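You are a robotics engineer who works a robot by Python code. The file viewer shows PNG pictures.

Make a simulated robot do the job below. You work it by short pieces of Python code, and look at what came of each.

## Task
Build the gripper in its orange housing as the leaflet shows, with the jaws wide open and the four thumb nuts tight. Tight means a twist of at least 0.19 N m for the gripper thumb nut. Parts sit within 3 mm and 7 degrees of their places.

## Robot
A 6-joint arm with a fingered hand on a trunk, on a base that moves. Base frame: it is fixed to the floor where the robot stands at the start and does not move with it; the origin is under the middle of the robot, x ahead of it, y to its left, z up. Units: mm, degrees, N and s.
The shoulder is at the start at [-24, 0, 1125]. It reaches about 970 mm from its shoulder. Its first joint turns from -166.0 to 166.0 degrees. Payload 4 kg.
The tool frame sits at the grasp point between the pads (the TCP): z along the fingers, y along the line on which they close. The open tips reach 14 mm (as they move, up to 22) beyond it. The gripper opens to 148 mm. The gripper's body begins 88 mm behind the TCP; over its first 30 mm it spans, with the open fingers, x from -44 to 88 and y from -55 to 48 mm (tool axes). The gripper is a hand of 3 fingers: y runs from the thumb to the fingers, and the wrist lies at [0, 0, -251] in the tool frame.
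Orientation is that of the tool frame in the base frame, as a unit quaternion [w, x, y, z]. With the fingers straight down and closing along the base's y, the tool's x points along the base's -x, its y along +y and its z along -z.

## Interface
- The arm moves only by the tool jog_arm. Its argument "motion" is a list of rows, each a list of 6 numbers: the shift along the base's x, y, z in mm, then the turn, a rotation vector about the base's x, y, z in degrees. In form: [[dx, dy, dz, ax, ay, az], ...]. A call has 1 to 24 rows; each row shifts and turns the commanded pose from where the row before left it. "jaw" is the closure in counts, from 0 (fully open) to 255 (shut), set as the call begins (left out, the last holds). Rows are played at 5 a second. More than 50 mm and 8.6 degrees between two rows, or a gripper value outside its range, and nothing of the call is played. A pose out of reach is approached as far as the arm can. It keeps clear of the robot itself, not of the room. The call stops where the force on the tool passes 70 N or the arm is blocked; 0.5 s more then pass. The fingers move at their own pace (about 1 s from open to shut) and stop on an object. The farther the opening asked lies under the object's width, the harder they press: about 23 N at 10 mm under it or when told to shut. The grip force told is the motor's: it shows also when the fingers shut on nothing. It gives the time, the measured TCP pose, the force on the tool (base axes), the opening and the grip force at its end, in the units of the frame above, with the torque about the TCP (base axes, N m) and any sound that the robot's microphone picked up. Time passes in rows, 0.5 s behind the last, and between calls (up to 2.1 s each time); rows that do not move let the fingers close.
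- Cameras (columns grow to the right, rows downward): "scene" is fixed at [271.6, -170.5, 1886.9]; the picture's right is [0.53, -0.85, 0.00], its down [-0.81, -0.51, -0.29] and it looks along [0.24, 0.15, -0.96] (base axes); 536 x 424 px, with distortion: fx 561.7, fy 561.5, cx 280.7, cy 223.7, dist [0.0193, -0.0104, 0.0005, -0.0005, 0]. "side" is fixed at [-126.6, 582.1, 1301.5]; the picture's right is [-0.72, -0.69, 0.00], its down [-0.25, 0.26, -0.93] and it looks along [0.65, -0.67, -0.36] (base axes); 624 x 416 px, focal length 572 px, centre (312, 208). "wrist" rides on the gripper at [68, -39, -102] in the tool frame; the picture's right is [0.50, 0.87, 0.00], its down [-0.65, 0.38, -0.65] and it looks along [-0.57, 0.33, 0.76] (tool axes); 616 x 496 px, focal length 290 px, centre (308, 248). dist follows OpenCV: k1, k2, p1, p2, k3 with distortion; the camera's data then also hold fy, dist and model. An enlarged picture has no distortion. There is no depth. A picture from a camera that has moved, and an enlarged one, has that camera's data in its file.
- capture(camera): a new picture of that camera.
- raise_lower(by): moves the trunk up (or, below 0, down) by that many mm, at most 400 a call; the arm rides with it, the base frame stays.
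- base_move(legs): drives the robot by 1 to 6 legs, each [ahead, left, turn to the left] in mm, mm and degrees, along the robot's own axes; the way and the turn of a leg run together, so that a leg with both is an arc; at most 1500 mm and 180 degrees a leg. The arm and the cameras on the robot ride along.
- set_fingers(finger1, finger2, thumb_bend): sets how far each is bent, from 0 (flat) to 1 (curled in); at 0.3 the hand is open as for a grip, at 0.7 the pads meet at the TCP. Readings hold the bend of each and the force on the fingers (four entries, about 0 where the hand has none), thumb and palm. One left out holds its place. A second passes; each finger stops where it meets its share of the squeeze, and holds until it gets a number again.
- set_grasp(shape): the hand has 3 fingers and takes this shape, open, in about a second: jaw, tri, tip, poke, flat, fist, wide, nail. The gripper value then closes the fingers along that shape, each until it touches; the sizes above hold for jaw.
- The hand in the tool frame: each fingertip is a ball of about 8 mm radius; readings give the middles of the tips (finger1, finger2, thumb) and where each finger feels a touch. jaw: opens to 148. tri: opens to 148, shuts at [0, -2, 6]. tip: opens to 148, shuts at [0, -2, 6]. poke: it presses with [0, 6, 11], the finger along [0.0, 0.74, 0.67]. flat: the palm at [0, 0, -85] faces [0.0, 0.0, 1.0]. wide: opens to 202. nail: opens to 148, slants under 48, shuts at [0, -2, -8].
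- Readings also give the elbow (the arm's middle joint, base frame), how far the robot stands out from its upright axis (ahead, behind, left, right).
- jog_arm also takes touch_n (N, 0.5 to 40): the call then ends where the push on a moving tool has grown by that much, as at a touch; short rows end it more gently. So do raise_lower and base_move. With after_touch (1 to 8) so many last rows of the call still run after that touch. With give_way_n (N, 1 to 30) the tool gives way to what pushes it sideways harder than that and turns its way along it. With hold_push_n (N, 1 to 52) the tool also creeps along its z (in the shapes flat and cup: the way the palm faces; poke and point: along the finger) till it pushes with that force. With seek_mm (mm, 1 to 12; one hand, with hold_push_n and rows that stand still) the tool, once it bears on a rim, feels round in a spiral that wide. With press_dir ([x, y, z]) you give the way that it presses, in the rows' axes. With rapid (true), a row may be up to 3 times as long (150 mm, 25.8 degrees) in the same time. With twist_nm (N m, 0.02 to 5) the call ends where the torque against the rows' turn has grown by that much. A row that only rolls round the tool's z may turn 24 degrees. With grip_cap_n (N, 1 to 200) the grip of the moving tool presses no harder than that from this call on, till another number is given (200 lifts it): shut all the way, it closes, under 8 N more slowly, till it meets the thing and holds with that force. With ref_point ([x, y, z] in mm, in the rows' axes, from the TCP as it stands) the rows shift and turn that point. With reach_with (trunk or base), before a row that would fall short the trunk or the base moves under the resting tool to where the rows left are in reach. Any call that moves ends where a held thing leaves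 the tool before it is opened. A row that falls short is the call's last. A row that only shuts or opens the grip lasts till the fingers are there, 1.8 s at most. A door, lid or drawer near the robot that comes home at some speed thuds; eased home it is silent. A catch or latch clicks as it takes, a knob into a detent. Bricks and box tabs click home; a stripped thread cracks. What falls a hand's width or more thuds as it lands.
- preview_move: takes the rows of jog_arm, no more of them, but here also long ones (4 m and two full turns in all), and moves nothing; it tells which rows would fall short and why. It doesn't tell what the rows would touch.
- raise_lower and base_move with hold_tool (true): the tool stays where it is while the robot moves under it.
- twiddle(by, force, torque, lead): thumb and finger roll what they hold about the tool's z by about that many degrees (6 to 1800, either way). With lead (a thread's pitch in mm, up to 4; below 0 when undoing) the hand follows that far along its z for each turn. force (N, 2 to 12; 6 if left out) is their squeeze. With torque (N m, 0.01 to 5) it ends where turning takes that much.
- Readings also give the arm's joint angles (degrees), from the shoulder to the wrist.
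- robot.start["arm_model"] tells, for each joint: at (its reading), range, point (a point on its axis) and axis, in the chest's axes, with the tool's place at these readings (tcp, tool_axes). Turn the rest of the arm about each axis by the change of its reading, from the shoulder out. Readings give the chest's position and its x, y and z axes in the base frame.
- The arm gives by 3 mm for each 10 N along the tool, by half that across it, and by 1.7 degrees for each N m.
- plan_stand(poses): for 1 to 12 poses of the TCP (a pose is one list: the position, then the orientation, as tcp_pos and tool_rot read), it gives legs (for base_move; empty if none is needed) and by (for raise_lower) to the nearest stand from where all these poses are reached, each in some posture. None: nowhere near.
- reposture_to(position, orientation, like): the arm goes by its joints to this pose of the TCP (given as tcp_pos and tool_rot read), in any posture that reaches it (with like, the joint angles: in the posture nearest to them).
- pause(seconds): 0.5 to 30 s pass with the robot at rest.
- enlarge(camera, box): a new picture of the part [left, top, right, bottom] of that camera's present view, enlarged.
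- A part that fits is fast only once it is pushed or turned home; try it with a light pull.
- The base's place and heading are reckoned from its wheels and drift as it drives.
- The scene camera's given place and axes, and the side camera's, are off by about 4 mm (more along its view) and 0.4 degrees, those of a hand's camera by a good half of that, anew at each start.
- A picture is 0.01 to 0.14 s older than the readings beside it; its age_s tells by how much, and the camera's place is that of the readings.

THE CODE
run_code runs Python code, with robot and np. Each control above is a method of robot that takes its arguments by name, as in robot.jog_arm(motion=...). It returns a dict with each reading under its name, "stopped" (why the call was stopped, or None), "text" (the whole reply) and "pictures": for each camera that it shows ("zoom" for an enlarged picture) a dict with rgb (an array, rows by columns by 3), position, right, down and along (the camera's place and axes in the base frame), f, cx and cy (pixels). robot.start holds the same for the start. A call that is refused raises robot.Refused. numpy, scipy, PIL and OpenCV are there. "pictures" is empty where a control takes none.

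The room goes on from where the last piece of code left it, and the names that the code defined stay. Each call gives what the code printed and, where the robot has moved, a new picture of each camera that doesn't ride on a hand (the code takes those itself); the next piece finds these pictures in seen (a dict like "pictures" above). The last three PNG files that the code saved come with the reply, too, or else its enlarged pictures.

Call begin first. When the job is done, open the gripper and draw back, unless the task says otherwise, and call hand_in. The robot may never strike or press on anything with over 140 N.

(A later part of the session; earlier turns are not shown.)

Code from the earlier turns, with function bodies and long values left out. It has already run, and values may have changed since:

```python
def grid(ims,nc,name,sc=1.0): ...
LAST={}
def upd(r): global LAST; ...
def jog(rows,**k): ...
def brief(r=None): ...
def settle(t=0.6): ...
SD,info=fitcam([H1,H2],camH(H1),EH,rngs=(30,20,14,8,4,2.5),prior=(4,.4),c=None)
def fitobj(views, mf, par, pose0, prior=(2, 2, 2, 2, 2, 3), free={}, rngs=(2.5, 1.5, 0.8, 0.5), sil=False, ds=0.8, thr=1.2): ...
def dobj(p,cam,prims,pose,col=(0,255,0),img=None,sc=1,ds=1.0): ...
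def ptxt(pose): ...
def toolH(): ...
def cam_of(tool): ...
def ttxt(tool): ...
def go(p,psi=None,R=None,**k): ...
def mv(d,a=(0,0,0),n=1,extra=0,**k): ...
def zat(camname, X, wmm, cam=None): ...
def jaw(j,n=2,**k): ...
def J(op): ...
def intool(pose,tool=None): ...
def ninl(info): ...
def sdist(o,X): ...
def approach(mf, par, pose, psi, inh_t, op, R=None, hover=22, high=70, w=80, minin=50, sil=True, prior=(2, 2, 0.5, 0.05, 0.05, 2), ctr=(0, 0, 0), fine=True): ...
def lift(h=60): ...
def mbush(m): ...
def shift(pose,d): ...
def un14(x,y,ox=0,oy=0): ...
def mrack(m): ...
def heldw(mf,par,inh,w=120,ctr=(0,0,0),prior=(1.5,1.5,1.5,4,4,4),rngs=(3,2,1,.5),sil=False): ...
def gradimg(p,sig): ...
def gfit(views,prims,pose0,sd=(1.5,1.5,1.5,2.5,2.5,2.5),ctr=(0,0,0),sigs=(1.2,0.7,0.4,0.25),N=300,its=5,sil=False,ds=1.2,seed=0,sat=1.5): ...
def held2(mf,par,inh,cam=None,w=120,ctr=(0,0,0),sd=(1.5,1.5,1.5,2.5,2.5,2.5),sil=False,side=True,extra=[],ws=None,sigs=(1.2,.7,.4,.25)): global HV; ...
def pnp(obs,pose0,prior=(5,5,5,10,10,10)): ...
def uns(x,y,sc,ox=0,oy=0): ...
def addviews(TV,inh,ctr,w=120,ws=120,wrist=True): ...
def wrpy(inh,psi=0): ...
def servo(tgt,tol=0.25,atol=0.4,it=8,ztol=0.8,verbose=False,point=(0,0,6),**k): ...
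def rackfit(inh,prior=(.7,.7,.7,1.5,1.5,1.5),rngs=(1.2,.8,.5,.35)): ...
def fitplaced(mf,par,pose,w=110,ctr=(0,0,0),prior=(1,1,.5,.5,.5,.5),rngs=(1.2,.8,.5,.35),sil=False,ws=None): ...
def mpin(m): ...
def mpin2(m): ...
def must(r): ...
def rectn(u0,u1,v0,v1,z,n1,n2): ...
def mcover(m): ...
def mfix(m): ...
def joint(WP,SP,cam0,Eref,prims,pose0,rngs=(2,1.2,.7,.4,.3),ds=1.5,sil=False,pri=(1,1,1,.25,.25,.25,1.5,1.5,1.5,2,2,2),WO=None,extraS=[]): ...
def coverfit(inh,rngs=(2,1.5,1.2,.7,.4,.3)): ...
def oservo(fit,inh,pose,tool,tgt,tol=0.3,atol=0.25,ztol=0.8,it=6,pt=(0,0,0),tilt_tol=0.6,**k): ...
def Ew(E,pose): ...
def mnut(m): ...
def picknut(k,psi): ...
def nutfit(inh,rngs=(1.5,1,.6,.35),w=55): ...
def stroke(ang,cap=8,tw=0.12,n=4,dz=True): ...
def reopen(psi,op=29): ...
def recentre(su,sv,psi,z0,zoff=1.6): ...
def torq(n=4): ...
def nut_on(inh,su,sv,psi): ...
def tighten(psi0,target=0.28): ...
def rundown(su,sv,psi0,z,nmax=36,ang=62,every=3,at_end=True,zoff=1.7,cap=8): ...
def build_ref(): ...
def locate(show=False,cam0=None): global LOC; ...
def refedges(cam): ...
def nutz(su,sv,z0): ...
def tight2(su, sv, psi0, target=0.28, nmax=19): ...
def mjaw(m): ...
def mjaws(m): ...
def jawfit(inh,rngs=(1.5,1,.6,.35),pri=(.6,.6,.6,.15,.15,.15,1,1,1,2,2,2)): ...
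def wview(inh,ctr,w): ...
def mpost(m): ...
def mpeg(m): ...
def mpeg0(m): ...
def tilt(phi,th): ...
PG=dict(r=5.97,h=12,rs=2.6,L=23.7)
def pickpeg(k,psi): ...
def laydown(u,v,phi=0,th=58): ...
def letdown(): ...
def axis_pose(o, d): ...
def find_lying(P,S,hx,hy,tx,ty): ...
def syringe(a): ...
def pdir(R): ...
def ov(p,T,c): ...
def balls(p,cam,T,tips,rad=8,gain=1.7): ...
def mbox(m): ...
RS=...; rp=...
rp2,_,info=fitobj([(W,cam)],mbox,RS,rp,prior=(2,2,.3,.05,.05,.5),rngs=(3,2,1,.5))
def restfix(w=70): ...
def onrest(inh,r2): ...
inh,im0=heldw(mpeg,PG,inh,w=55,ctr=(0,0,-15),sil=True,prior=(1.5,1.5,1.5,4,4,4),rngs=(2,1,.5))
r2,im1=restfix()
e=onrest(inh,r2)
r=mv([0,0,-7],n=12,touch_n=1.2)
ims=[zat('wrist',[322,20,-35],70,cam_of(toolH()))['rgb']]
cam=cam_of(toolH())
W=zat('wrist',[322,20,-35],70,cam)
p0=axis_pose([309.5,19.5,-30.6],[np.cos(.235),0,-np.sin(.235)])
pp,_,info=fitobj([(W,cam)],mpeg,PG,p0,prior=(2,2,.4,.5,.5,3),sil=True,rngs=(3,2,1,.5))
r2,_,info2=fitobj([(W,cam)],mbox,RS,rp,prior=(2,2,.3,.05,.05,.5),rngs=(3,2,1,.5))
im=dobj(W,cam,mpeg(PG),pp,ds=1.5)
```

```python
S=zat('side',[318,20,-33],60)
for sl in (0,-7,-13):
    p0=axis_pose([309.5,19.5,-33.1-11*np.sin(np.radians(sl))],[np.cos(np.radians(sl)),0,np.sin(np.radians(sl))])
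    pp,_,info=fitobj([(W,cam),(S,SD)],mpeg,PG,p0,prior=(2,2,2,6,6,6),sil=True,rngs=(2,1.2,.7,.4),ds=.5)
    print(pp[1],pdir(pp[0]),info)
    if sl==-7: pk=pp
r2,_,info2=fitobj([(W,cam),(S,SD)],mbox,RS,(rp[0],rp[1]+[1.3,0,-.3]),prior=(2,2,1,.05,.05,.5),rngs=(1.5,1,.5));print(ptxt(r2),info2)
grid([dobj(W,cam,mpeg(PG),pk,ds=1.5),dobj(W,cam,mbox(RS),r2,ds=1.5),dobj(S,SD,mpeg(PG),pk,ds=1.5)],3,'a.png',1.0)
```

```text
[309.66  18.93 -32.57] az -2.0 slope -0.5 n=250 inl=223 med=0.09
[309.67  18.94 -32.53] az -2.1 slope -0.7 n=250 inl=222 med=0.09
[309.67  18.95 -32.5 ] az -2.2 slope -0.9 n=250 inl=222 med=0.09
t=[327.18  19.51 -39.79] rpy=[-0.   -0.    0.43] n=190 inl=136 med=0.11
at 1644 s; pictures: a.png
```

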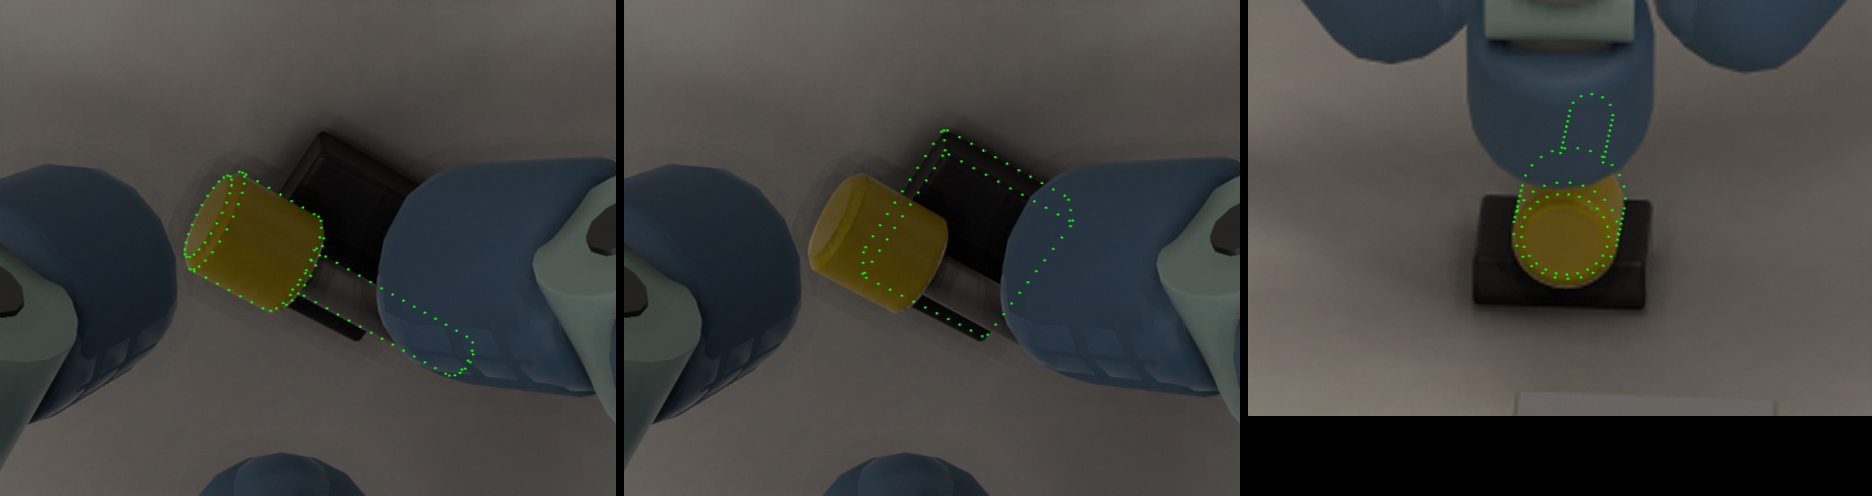

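```python
pp=axis_pose([309.7,18.95,-33.3],[np.cos(np.radians(-2.1)),np.sin(np.radians(-2.1)),0])
pp,_,info=fitobj([(W,cam)],mpeg,PG,pp,prior=(2,2,.05,.2,.2,3),sil=True,rngs=(2,1,.5));print(pp[1],pdir(pp[0]),info)
T=toolH();tgt=pp[1]+T[0]@[0,7.1,-6.0];e=tgt-T[1];print(e)
mv([e[0],e[1],0],[0,0,-2.5]);r=mv([0,0,e[2]],n=6,touch_n=2);brief()
for k in range(3):
    T=toolH();cam=cam_of(T);W=zat('wrist',[318,19,-33],60,cam)
    p2,_,info=fitobj([(W,cam)],mpeg,PG,pp,prior=(2,2,1.,.2,.2,3),sil=True,rngs=(2.5,1.5,.8,.4),ds=.5);it=intool(p2)[1]
    print(ttxt(T),p2[1],pdir(p2[0]),info,'in tool',it)
    e=it-[0,-7.1,it[2]]
    if np.abs(e).max()<0.5 or k==2: break
    mv(T[0]@e*0.7,touch_n=2)
S=zat('side',[318,20,-33],60)
grid([dobj(W,cam,mpeg(PG),p2,ds=1.5),dobj(S,SD,mpeg(PG),p2,ds=1.5)],2,'a.png',1.3)
```

```text
[309.84  18.51 -33.3 ] az -1.8 slope -0.0 n=99 inl=93 med=0.10
[ -1.82   0.18 -22.04]
pos [ 514.3 -119.8  877.1] rpy [   0.18    0.18 -141.46] F [0.4, 0.3, 0.3] T [0.02, 0.01, -0.02] open 23.9 grip 0.0
tool [314.76  18.38 -26.73] tilt [-0.16  0.16] psi 178.69 [306.95  18.77 -32.8 ] az -1.4 slope -0.1 n=225 inl=206 med=0.06 in tool [ 0.2  -7.83  6.05]
tool [315.28  17.29 -27.33] tilt [-0.16  0.16] psi 178.80 [308.07  17.85 -32.26] az -1.3 slope -0.2 n=225 inl=218 med=0.06 in tool [ 0.39 -7.23  4.91]
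at 1647 s; pictures: scene, side, a.png
```

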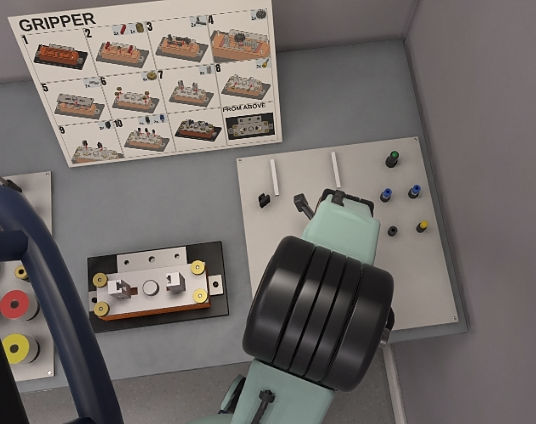

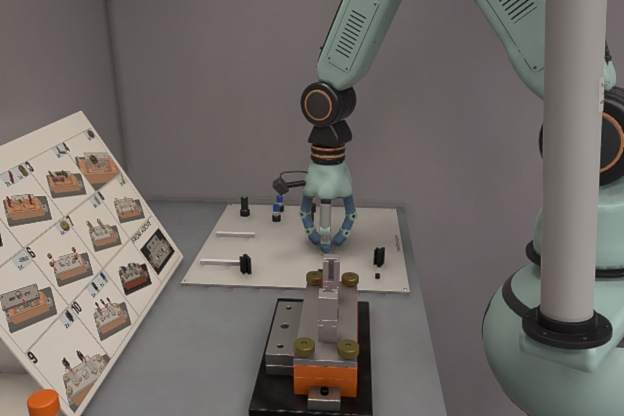

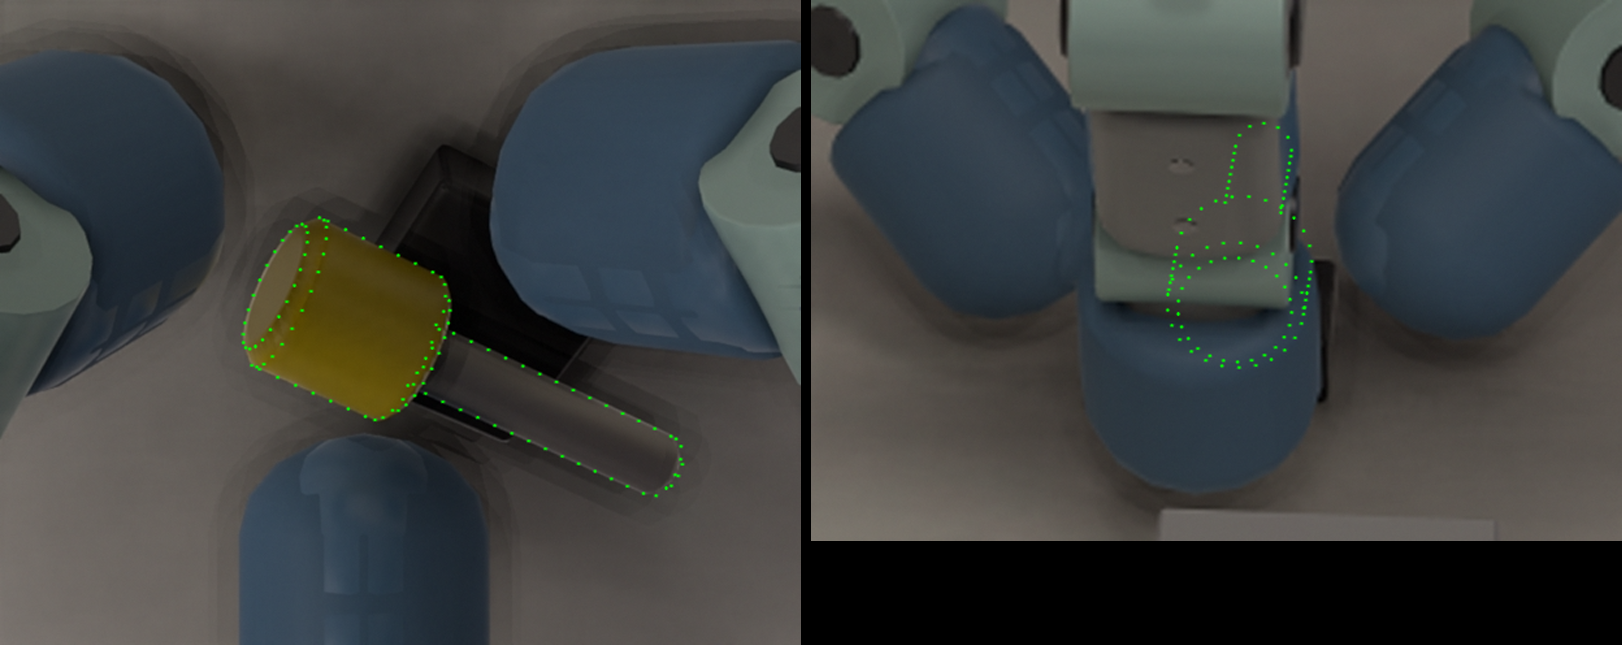

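```python
r=jaw(255,1,grip_cap_n=3)
def touches(n=4):
    tt=[];ff=[]
    for i in range(n):
        r=jog([[0]*6]);t=r.get('touch')
        if t and all(x is not None for x in t): tt.append(t)
        ff.append(r['fingertips'])
    print('open',r['opening'],'grip',r['grip_force'],r['finger forces'],'F',r['contact_force'],'\n tips',np.round(np.mean(ff,0),1).tolist(),'\n touch',np.round(np.mean(tt,0),1).tolist() if tt else t)
jog([[0]*6]*2);touches(3)
inh,im=heldw(mpeg,PG,(intool(p2)[0],np.array([0,-7.1,6])),w=55,ctr=(0,0,-15),sil=True,prior=(1.,1.,1.,3,3,3),rngs=(2,1,.5));print(pdir(toolH()[0]@inh[0]))
grid([im],1,'a.png',1.3)
```

```text
open 6.5 grip 3.7 [2.4, 3.6, 0.0, 0.1, 0.1, 0.0] F [0.7, -2.3, -0.5] 
 tips [[14.2, 6.4, 5.7], [-13.0, 6.5, 6.5], [0.2, -6.7, 5.2]] 
 touch [[10.1, 10.6, 14.2], [-8.3, 9.0, 15.5], None]
in hand [-0.34 -7.77  6.23] world rpy [ 88.62   0.04 -88.81] n=73 inl=52 med=0.10
az 1.2 slope -1.4
at 1649 s; pictures: scene, side, a.png
```

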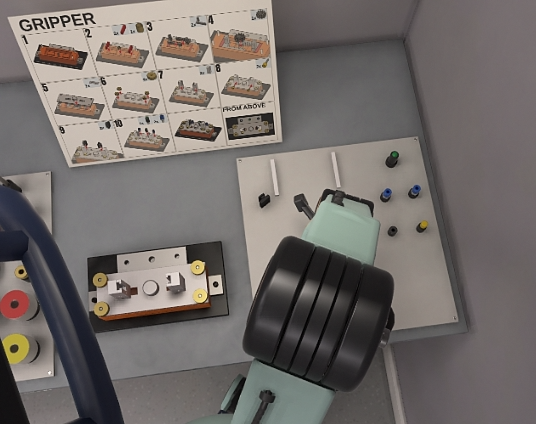

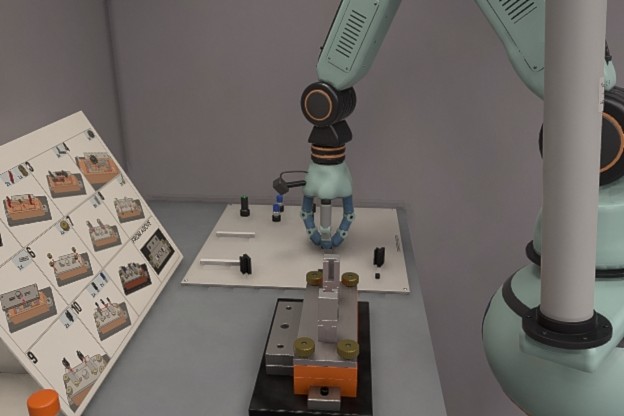

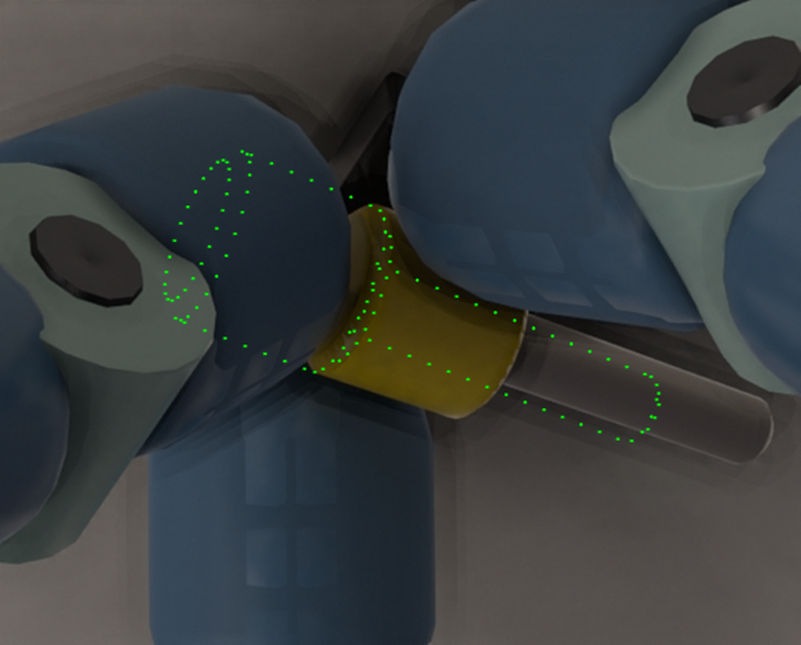

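```python
for op in(12,17,24): jaw(J(op),3);print(op,LAST['opening'],LAST['contact_force'])
settle(1);must(mv([0,0,20],n=5));settle(1)
cam=cam_of(toolH());W=zat('wrist',[328,20,-35],70,cam);S=zat('side',[322,20,-33],60)
best=None
for u0 in (315,317,319):
    q,_,info=fitobj([(W,cam),(S,SD)],mpeg,PG,axis_pose([u0,19,-33.1],[1,0,0]),prior=(2,2,1,3,3,6),sil=True,rngs=(3,2,1.2,.7,.4),ds=.5)
    print(q[1],pdir(q[0]),info)
    if best is None or ninl(info)>best[0]: best=(ninl(info),q)
pp=best[1]
grid([dobj(W,cam,mpeg(PG),pp,ds=1.5),dobj(S,SD,mpeg(PG),pp,ds=1.5)],2,'a.png',1.3)
```

```text
12 12.2 [0.6, 0.8, 0.6]
17 18.2 [0.0, 2.0, 1.5]
24 24.7 [0.1, 0.5, 0.0]
[315.69  20.04 -33.55] az -7.5 slope 3.4 n=109 inl=76 med=0.12
[315.67  19.26 -33.02] az -3.9 slope 0.9 n=105 inl=75 med=0.14
[320.91  18.03 -32.33] az 7.0 slope -3.0 n=77 inl=41 med=0.18
at 1656 s; pictures: scene, side, a.png
```

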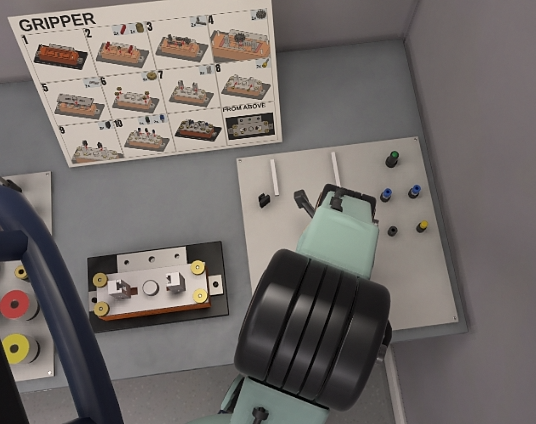

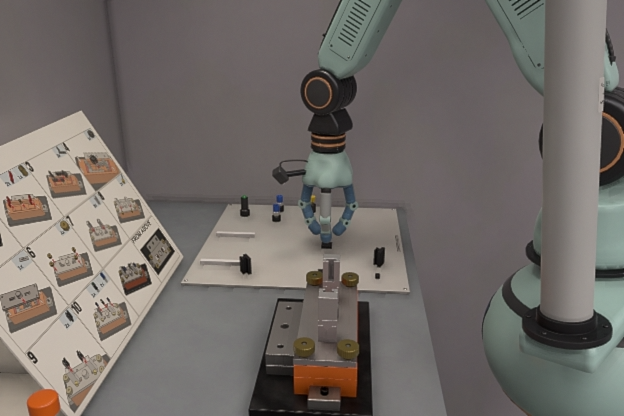

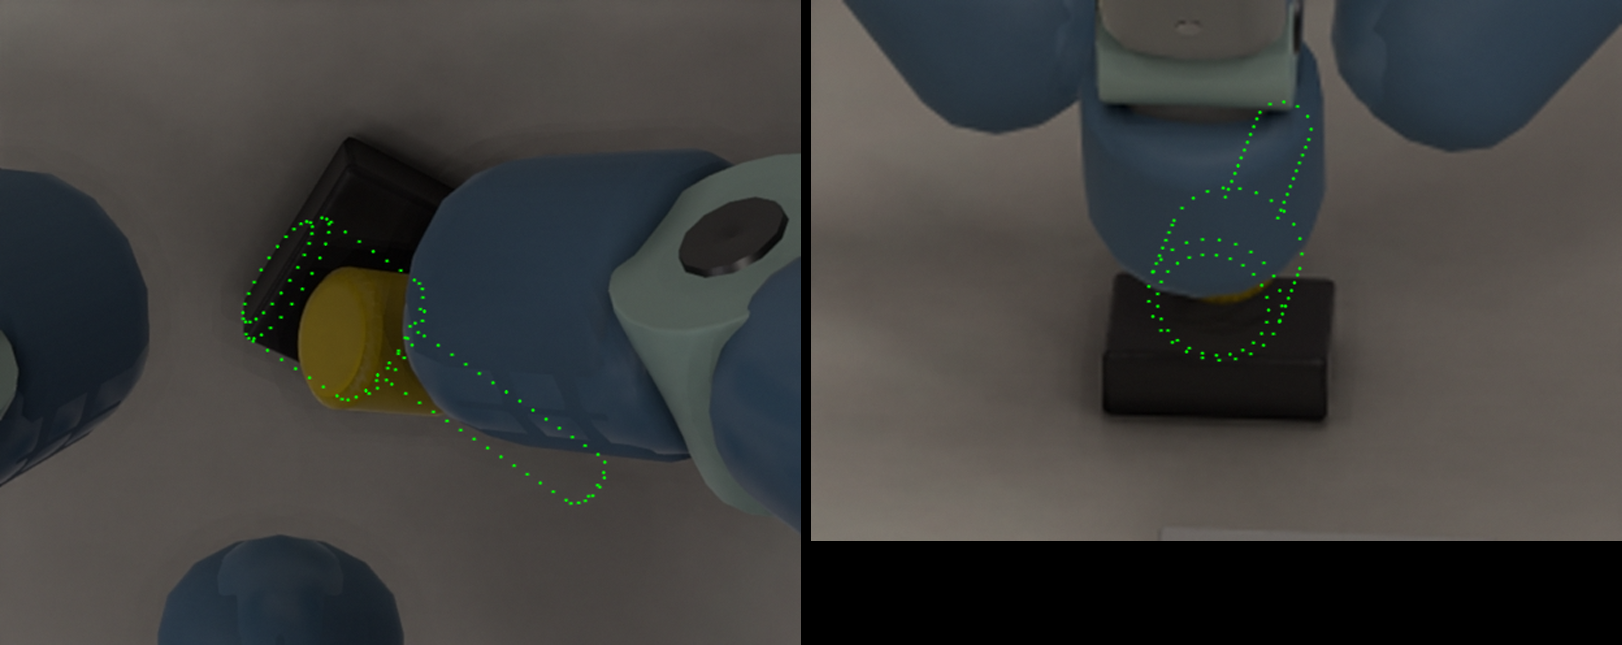

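```python
must(mv([15,0,40],n=3));settle(1)
cam=cam_of(toolH());W=zat('wrist',[335,18,-35],80,cam);S=zat('side',[330,18,-35],70)
print(ttxt(toolH()))
grid([np.clip(W['rgb']*1.6,0,255).astype(np.uint8),np.clip(S['rgb']*1.6,0,255).astype(np.uint8)],2,'a.png',1.4)
```

```text
tool [328.91  17.68  31.66] tilt [-0.16  0.16] psi 178.69
at 1658 s; pictures: scene, side, a.png
```

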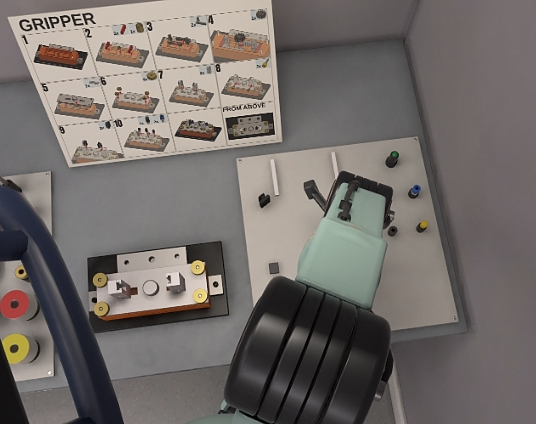

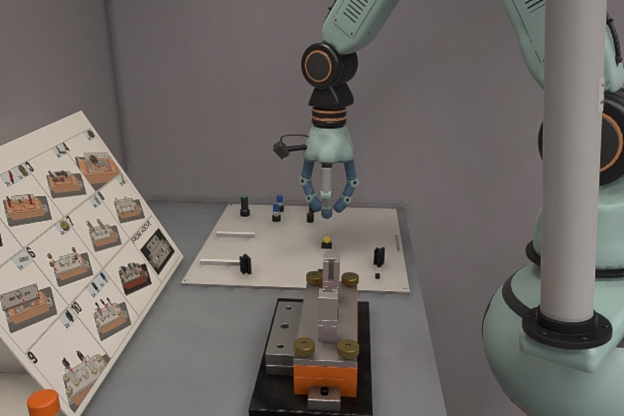

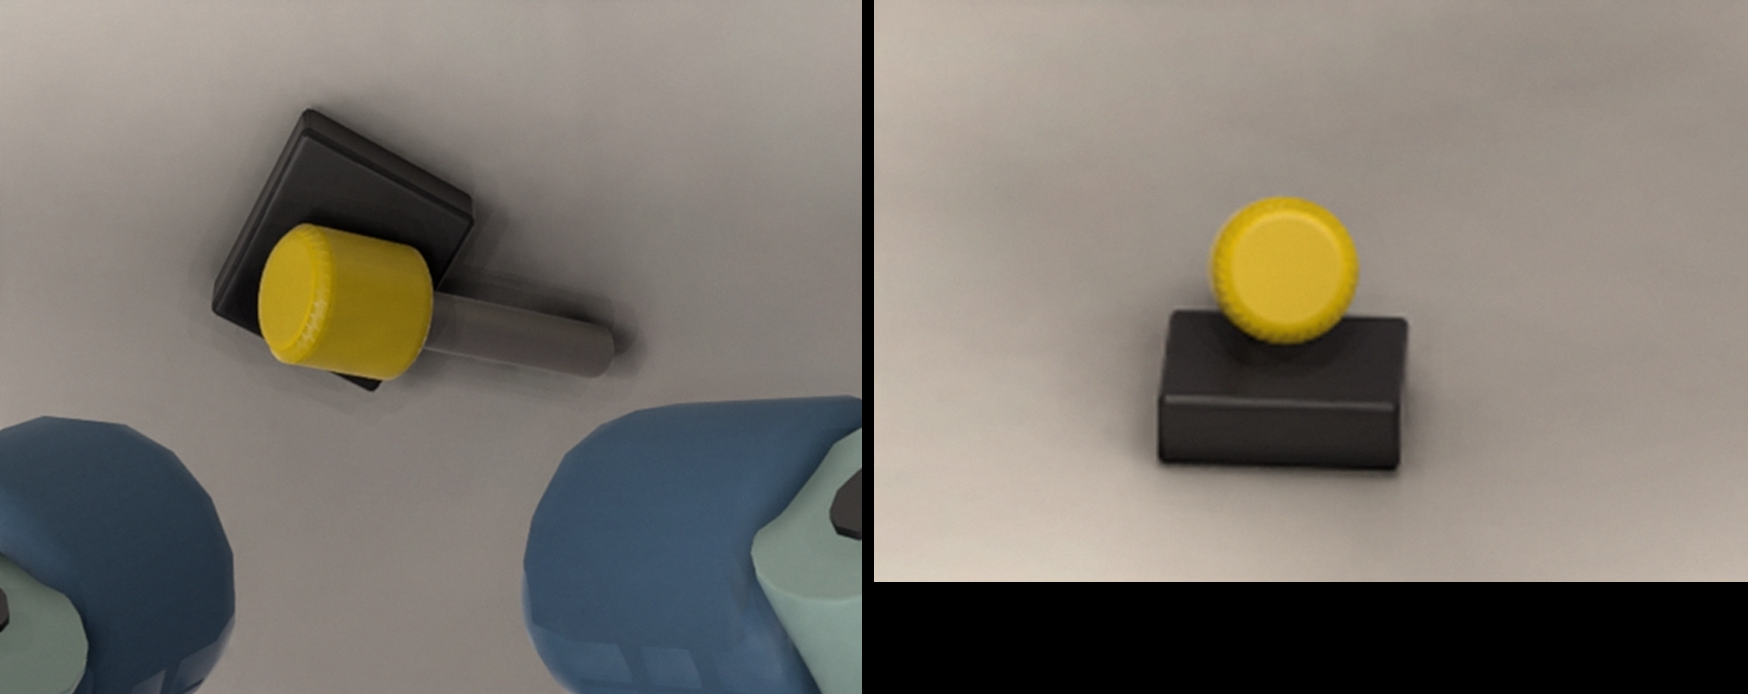

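```python
best=None
for u0 in (321,323,325):
  for v0 in (17,19):
    q,_,info=fitobj([(W,cam),(S,SD)],mpeg,PG,axis_pose([u0,v0,-29.5],[np.cos(.39),.04,-np.sin(.39)]),prior=(2,2,1,4,4,6),sil=True,rngs=(3,2,1.2,.7,.4),ds=.5)
    if best is None or ninl(info)>best[0]: best=(ninl(info),q,info)
pp=best[1];print(pp[1],pdir(pp[0]),best[2])
RS2=dict(a=9.3,b=9.7,h=6.)
r2,RS2,info2=fitobj([(W,cam),(S,SD)],mbox,RS2,(rp[0],rp[1]+[.5,-.3,-.3]),prior=(2,2,1,.05,.05,.5),free=dict(a=.5,b=.5,h=.3),rngs=(2,1.5,1,.5),sil=True);print(ptxt(r2),RS2,info2)
d=-pp[0][:,2];dn=np.cross(d,np.cross([0,0,-1.],d));dn/=np.linalg.norm(dn);print('rim',pp[1]+11*d+6*dn,'tip',pp[1]+35.2*d+2.5*dn,'far edge',r2[1][0]+RS2['a'])
grid([dobj(W,cam,mpeg(PG),pp,ds=1.5),dobj(W,cam,mbox(RS2),r2,ds=1.5),dobj(S,SD,mpeg(PG),pp,ds=1.5)],3,'a.png',1.0)
```

```text
[319.72  19.1  -28.58] az 5.3 slope -24.6 n=329 inl=303 med=0.05
t=[324.72  19.85 -38.77] rpy=[-0.   -0.    0.05] {'a': np.float64(8.724355680931), 'b': np.float64(9.777931491528406), 'h': np.float64(5.8778439387334505)} n=178 inl=146 med=0.04
rim [327.19  19.8  -38.61] tip [350.56  21.97 -45.49] far edge 333.4481469761159
at 1658 s; pictures: a.png
```

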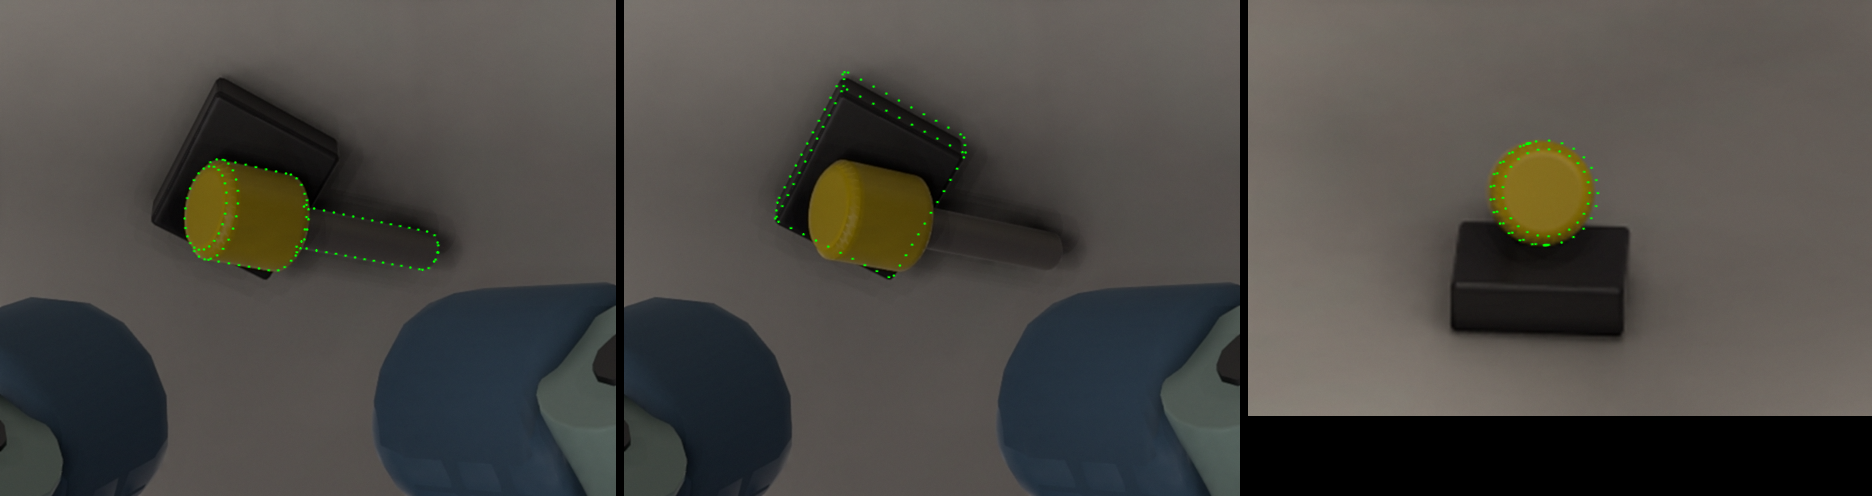

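```python
d=np.array([np.cos(np.radians(5)),np.sin(np.radians(5)),0])
st=pp[1]+d*8.5+[0,-0.8,0];st[2]=-22.3
must(go([st[0],st[1],5],-175));must(go(st,step=6,touch_n=2.5));print(ttxt(toolH()),LAST['fingertips'])
ims=[]
def snap(w=80,off=(0,5,10)):
    T=toolH();ims.append(np.clip(zat('wrist',T[1]+T[0]@np.array(off,float),w,cam_of(T))['rgb']*1.6,0,255).astype(np.uint8));print(ttxt(T),LAST['contact_force'],LAST['finger forces'],LAST['stopped'])
snap()
r=mv(d*12,n=12,touch_n=3);snap()
if not r['stopped']: r=mv(d*9,n=12,touch_n=3);snap()
grid(ims,3,'a.png',1.0)
```

```text
tool [327.01  20.27 -21.34] tilt [ 0.27 -0.01] psi -175.03 [[18.2, 9.8, 6.4], [-17.2, 10.1, 5.8], [-0.4, -20.2, 6.5]]
tool [327.01  20.27 -21.34] tilt [ 0.27 -0.01] psi -175.03 [-0.1, -0.9, -1.1] [0.0, 0.0, 0.0, 0.1, 0.0, 0.1] None
tool [338.41  22.22 -22.25] tilt [ 0.33 -0.16] psi -175.18 [-0.3, 0.0, 0.1] [0.0, 0.1, 0.1, 0.0, 0.0, 0.0] None
tool [347.46  22.61 -22.65] tilt [ 0.33 -0.16] psi -174.92 [0.4, -0.3, 0.1] [0.1, 0.1, 0.0, 0.1, 0.0, 0.0] None
at 1666 s; pictures: scene, side, a.png
```

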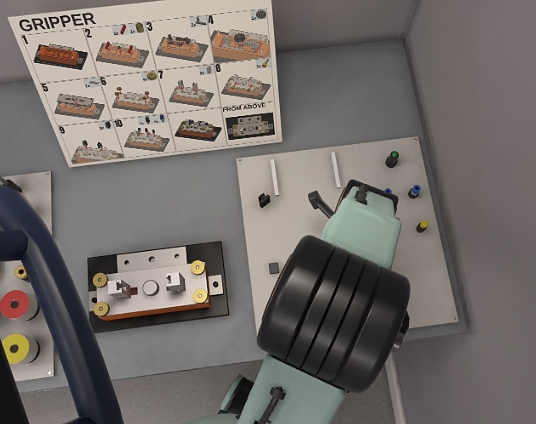

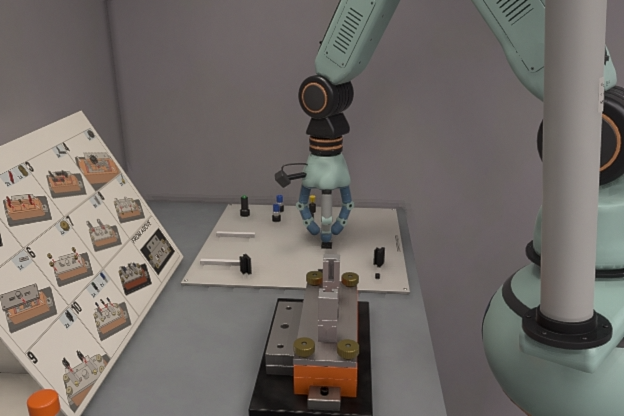

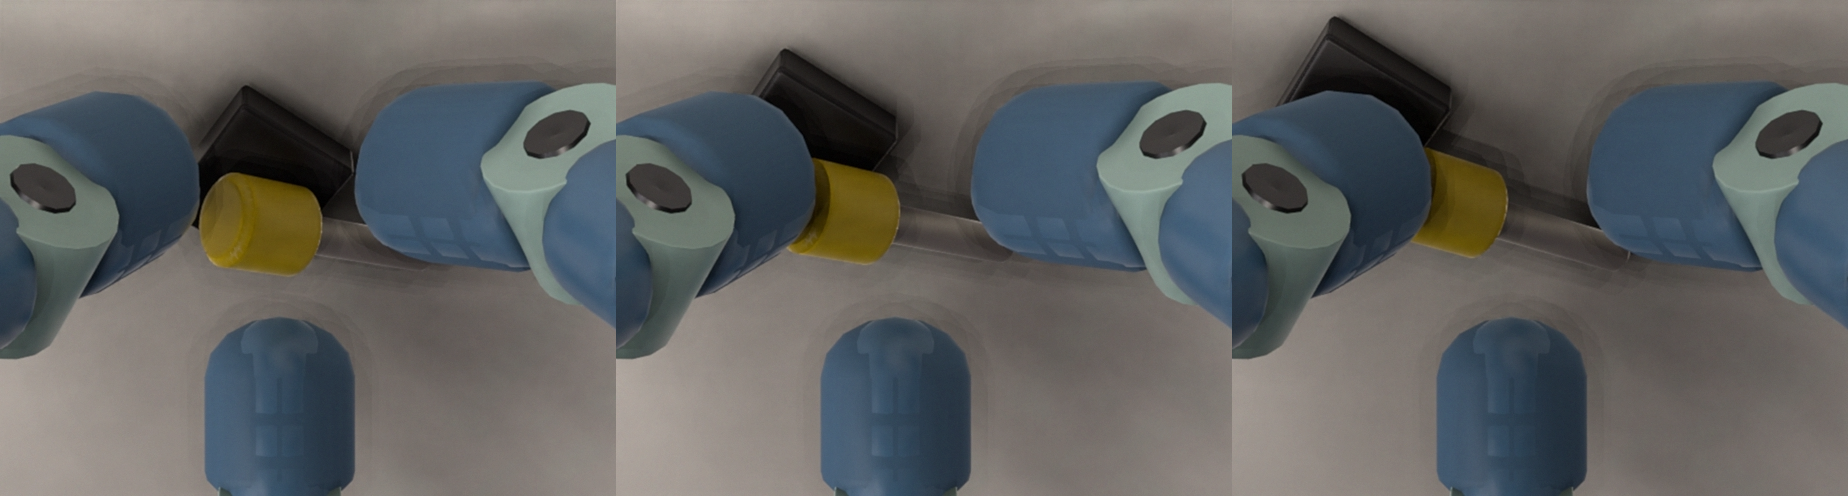

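```python
ims=[]
r=mv(d*9,n=12,touch_n=3);snap()
if not r['stopped']:
    r=mv(d*3+[0,0,-6],n=8,touch_n=3)
if not r['stopped']:
    r=mv(d*16,n=16,touch_n=3);snap()
if not r['stopped']:
    r=mv(d*18,n=18,touch_n=3);snap()
grid(ims,3,'a.png',1.0)
```

```text
tool [355.84  22.65 -20.66] tilt [ 0.33 -0.16] psi -174.92 [-0.3, -0.2, 0.4] [0.1, 0.0, 0.0, 0.0, 0.0, 0.0] None
at 1671 s; pictures: scene, side, a.png
```

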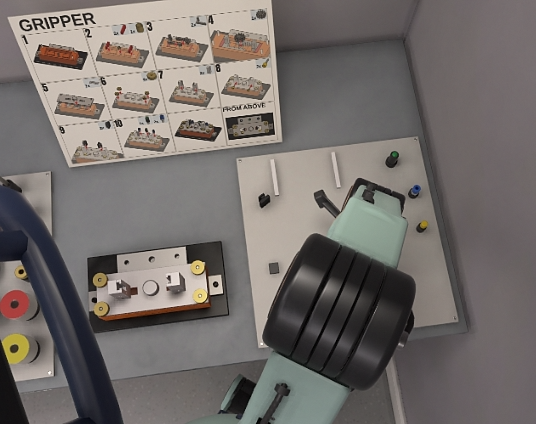

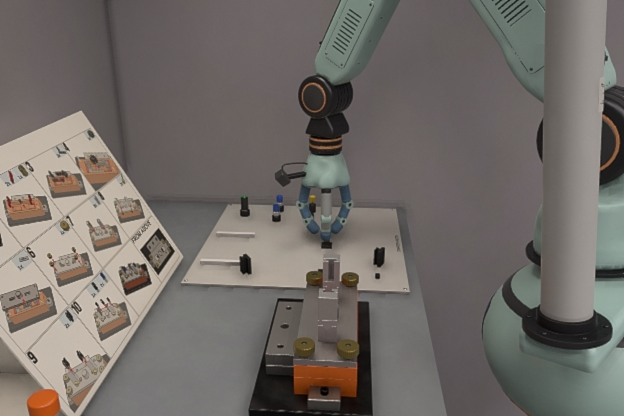

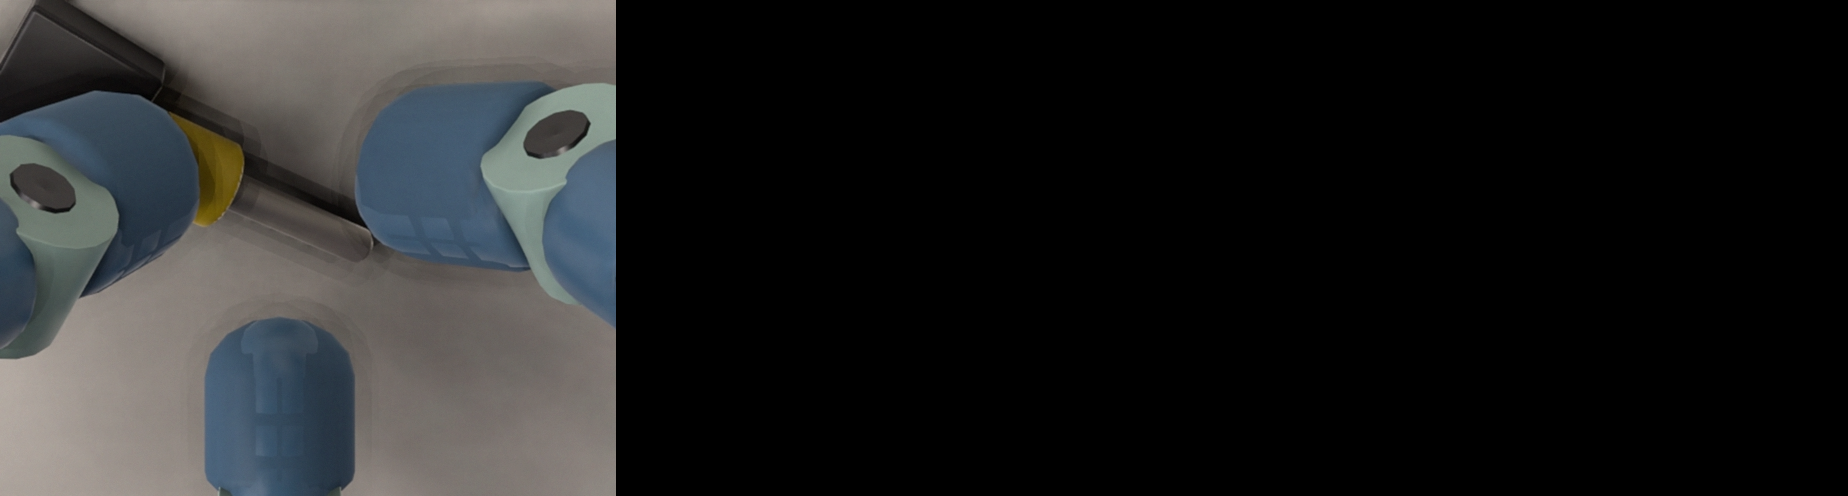

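```python
print(LAST['text']);ims=[];snap(off=(0,-5,12))
r=mv([0,0,1.5]);r=mv(d*8,n=10,touch_n=2.5);snap(off=(0,-5,12))
grid(ims,2,'a.png',1.2)
```

```text
time: 1670.8
tcp_pos: [545.8, -149.8, 880.2]
tool_rot: [0.0, 0.924, 0.382, -0.003]
contact_force: [0.1, 0.4, 1.5]
ft_torque: [-0.01, 0.01, -0.03]
opening: 25.6
grip_force: 0.0
shape: tip
bend: [0.64, 0.64, 0.63]
finger forces: [0.0, 0.1, 0.0, 0.0, 1.2, 0.0]
fingertips: [[18.2, 9.8, 6.4], [-17.2, 10.1, 5.8], [0.6, -20.0, 5.2]]
touch: [-, -, [-1.1, -19.1, 12.9]]
joint angles: [-6.9, 25.7, 0.0, 118.5, -2.2, 28.5, 53.8]
elbow: [354.6, -175.2, 1414.9]
joints allow a turn about the tool's z of: [120.0, -220.0]
trunk travel left (down, up): [-275.0, 42.0]
robot x, y, heading: [140.9, -201.4, -0.2]
stands out: [468.0, 278.0, 356.0, 260.0]
chest position: [86.2, -198.1, 1131.2]
chest axes: [[0.9912, -0.0032, -0.1322], [0.0032, 1.0, 0.0], [0.1322, -0.0004, 0.9912]]
stopped in row 7: the force on the tool changed by as much as was asked; the commanded pose now lies on the row's line, as far along as the tool got
tool [357.98  23.34 -23.66] tilt [ 0.33 -0.16] psi -174.92 [0.1, 0.4, 1.5] [0.0, 0.1, 0.0, 0.0, 1.2, 0.0] stopped in row 7: the force on the tool changed by as much as was asked; the commanded pose now lies on the row's line, as far along as the tool got
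tool [365.86  24.06 -22.66] tilt [ 0.33 -0.16] psi -174.92 [-0.7, 0.3, 0.9] [0.0, 0.0, 0.1, 0.0, 0.0, 0.1] None
at 1674 s; pictures: scene, side, a.png
```

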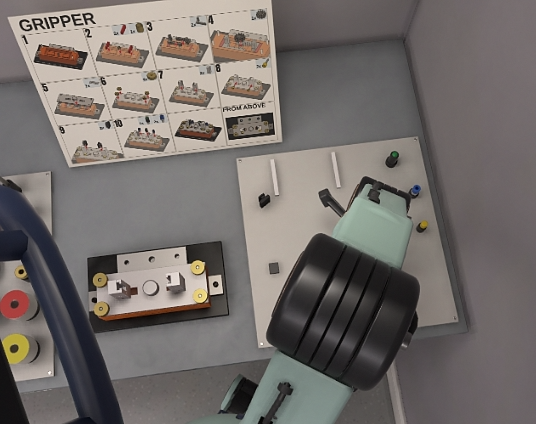

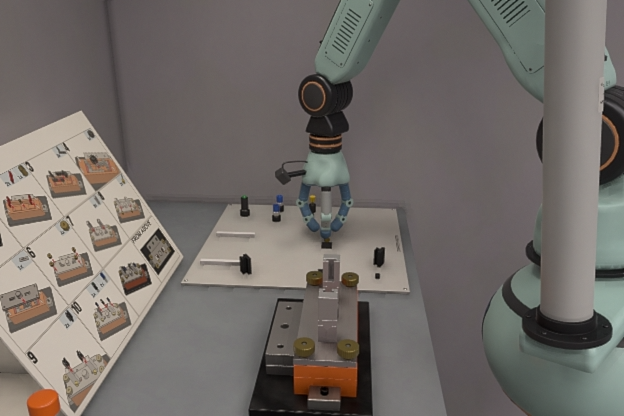

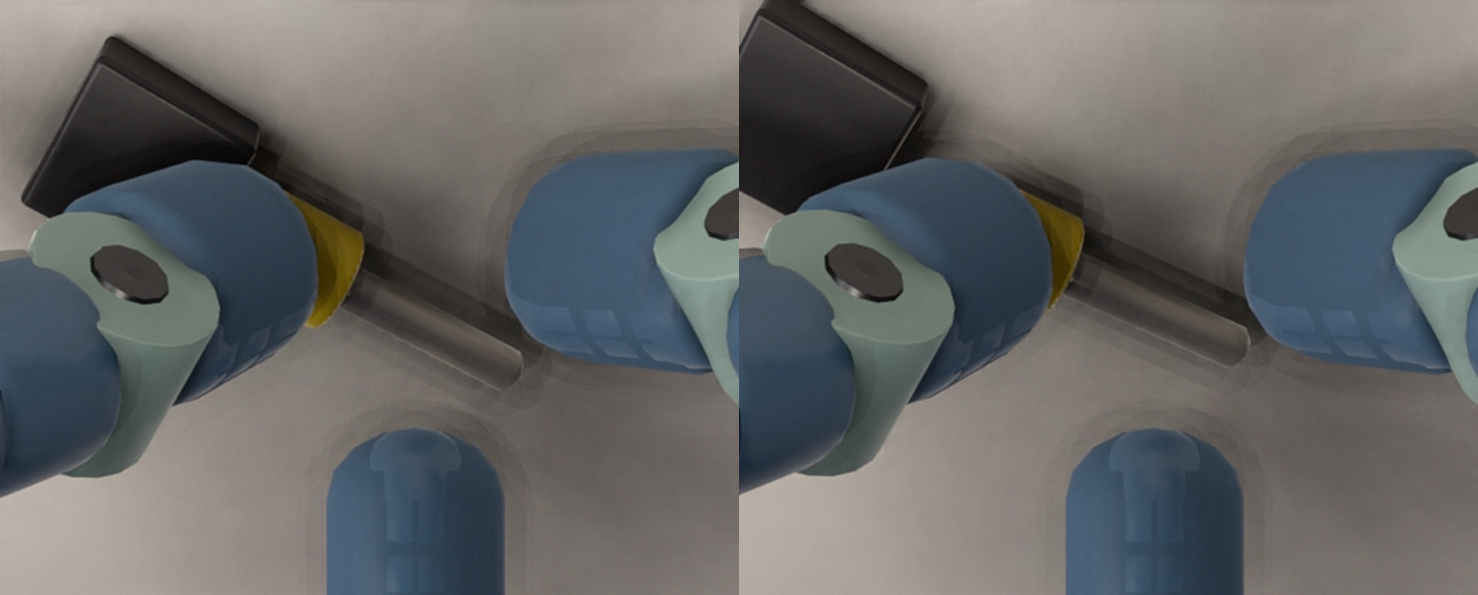

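```python
ims=[]
r=mv(-d*6.5,n=4);r=mv([0,0,-6],n=6,touch_n=2.5);snap(off=(0,-5,12))
if not r['stopped']:
    r=mv(d*17,n=16,touch_n=2.5);snap(off=(0,-5,12))
if not r['stopped']:
    r=mv(d*18,n=16,touch_n=2.5);snap(off=(0,-5,12))
grid(ims,3,'a.png',1.)
```

```text
tool [359.14  23.8  -28.06] tilt [ 0.33 -0.16] psi -174.92 [-0.5, 0.5, 0.3] [0.0, 0.0, 0.0, 0.1, 0.0, 0.1] None
tool [377.4   24.46 -28.87] tilt [ 0.33 -0.16] psi -174.92 [0.1, 0.4, 0.3] [0.1, 0.0, 0.0, 0.0, 0.1, 0.0] None
tool [394.22  26.05 -28.67] tilt [ 0.33 -0.16] psi -175.07 [-0.7, 0.2, 0.5] [0.1, 0.0, 0.0, 0.0, 0.0, 0.0] None
at 1683 s; pictures: scene, side, a.png
```

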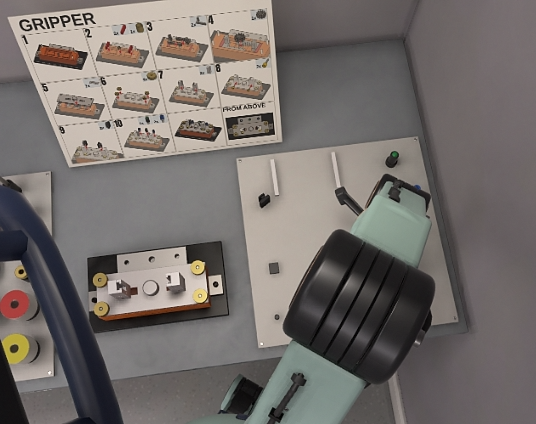

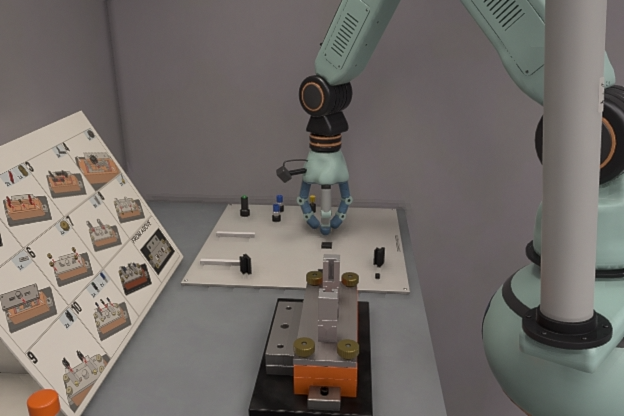

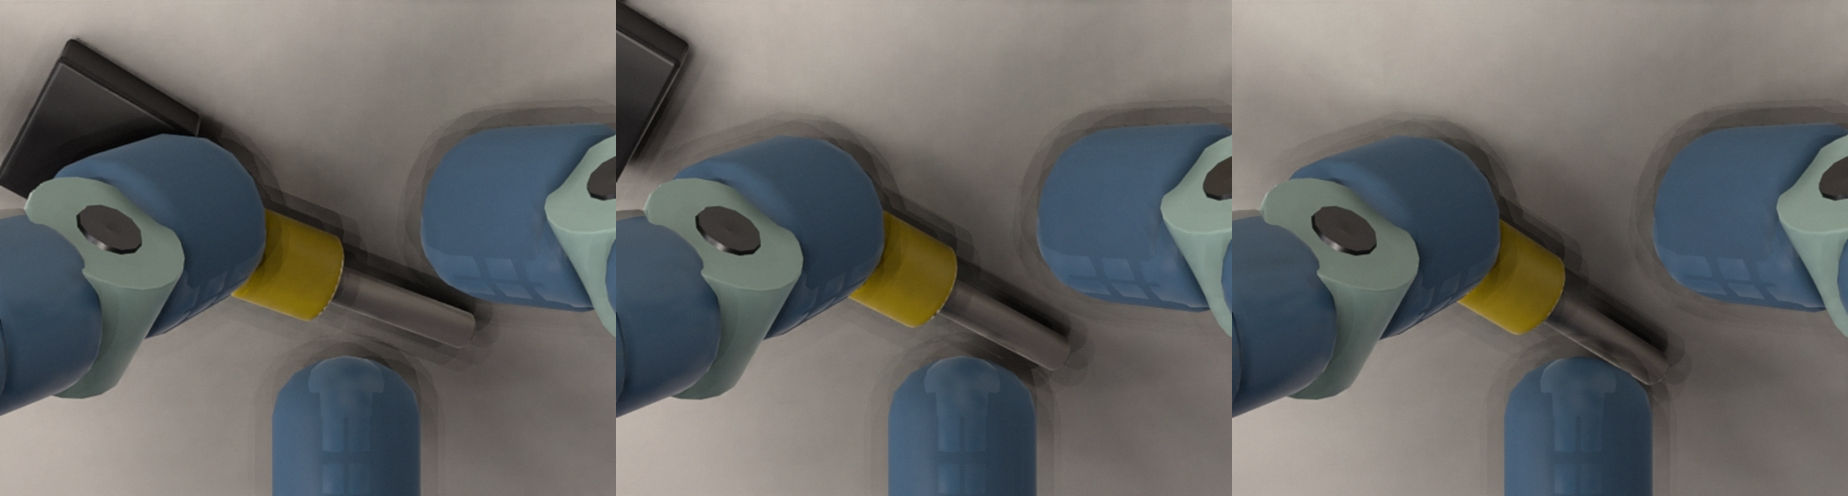

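```python
mv(-d*4,n=3);must(mv([0,0,70],n=5))
upd(robot.set_grasp(shape='nail'));jaw(J(28),6,grip_cap_n=200)
def fitlying(o,az,views,zp=1.0):
    best=None
    for sl in (0,-8.3):
        for du,dv,da in [(0,0,0),(2,0,0),(-2,0,0),(0,2,0),(0,-2,0),(0,0,8),(0,0,-8)]:
            a_,s_=np.radians(az+da),np.radians(sl)
            q,_,info=fitobj(views,mpeg,PG,axis_pose([o[0]+du,o[1]+dv,o[2]-11*np.sin(s_)*0.75],[np.cos(a_)*np.cos(s_),np.sin(a_)*np.cos(s_),np.sin(s_)]),prior=(2,2,zp,3,3,6),sil=True,rngs=(2.5,1.5,.8,.4),ds=.7)
            if best is None or ninl(info)>best[0]: best=(ninl(info),q,info)
    print('pin',best[1][1],pdir(best[1][0]),best[2]);return best[1]
cam=cam_of(toolH());W=zat('wrist',[395,24,-39],80,cam);S=zat('side',[390,24,-39],70)
pp=fitlying([380.5,24,-39.3],-3,[(W,cam),(S,SD)])
grid([dobj(W,cam,mpeg(PG),pp,ds=1.5),dobj(S,SD,mpeg(PG),pp,ds=1.5)],2,'a.png',1.2)
```

```text
pin [382.56  21.6  -38.96] az -10.4 slope -3.5 n=220 inl=156 med=0.12
at 1690 s; pictures: scene, side, a.png
```

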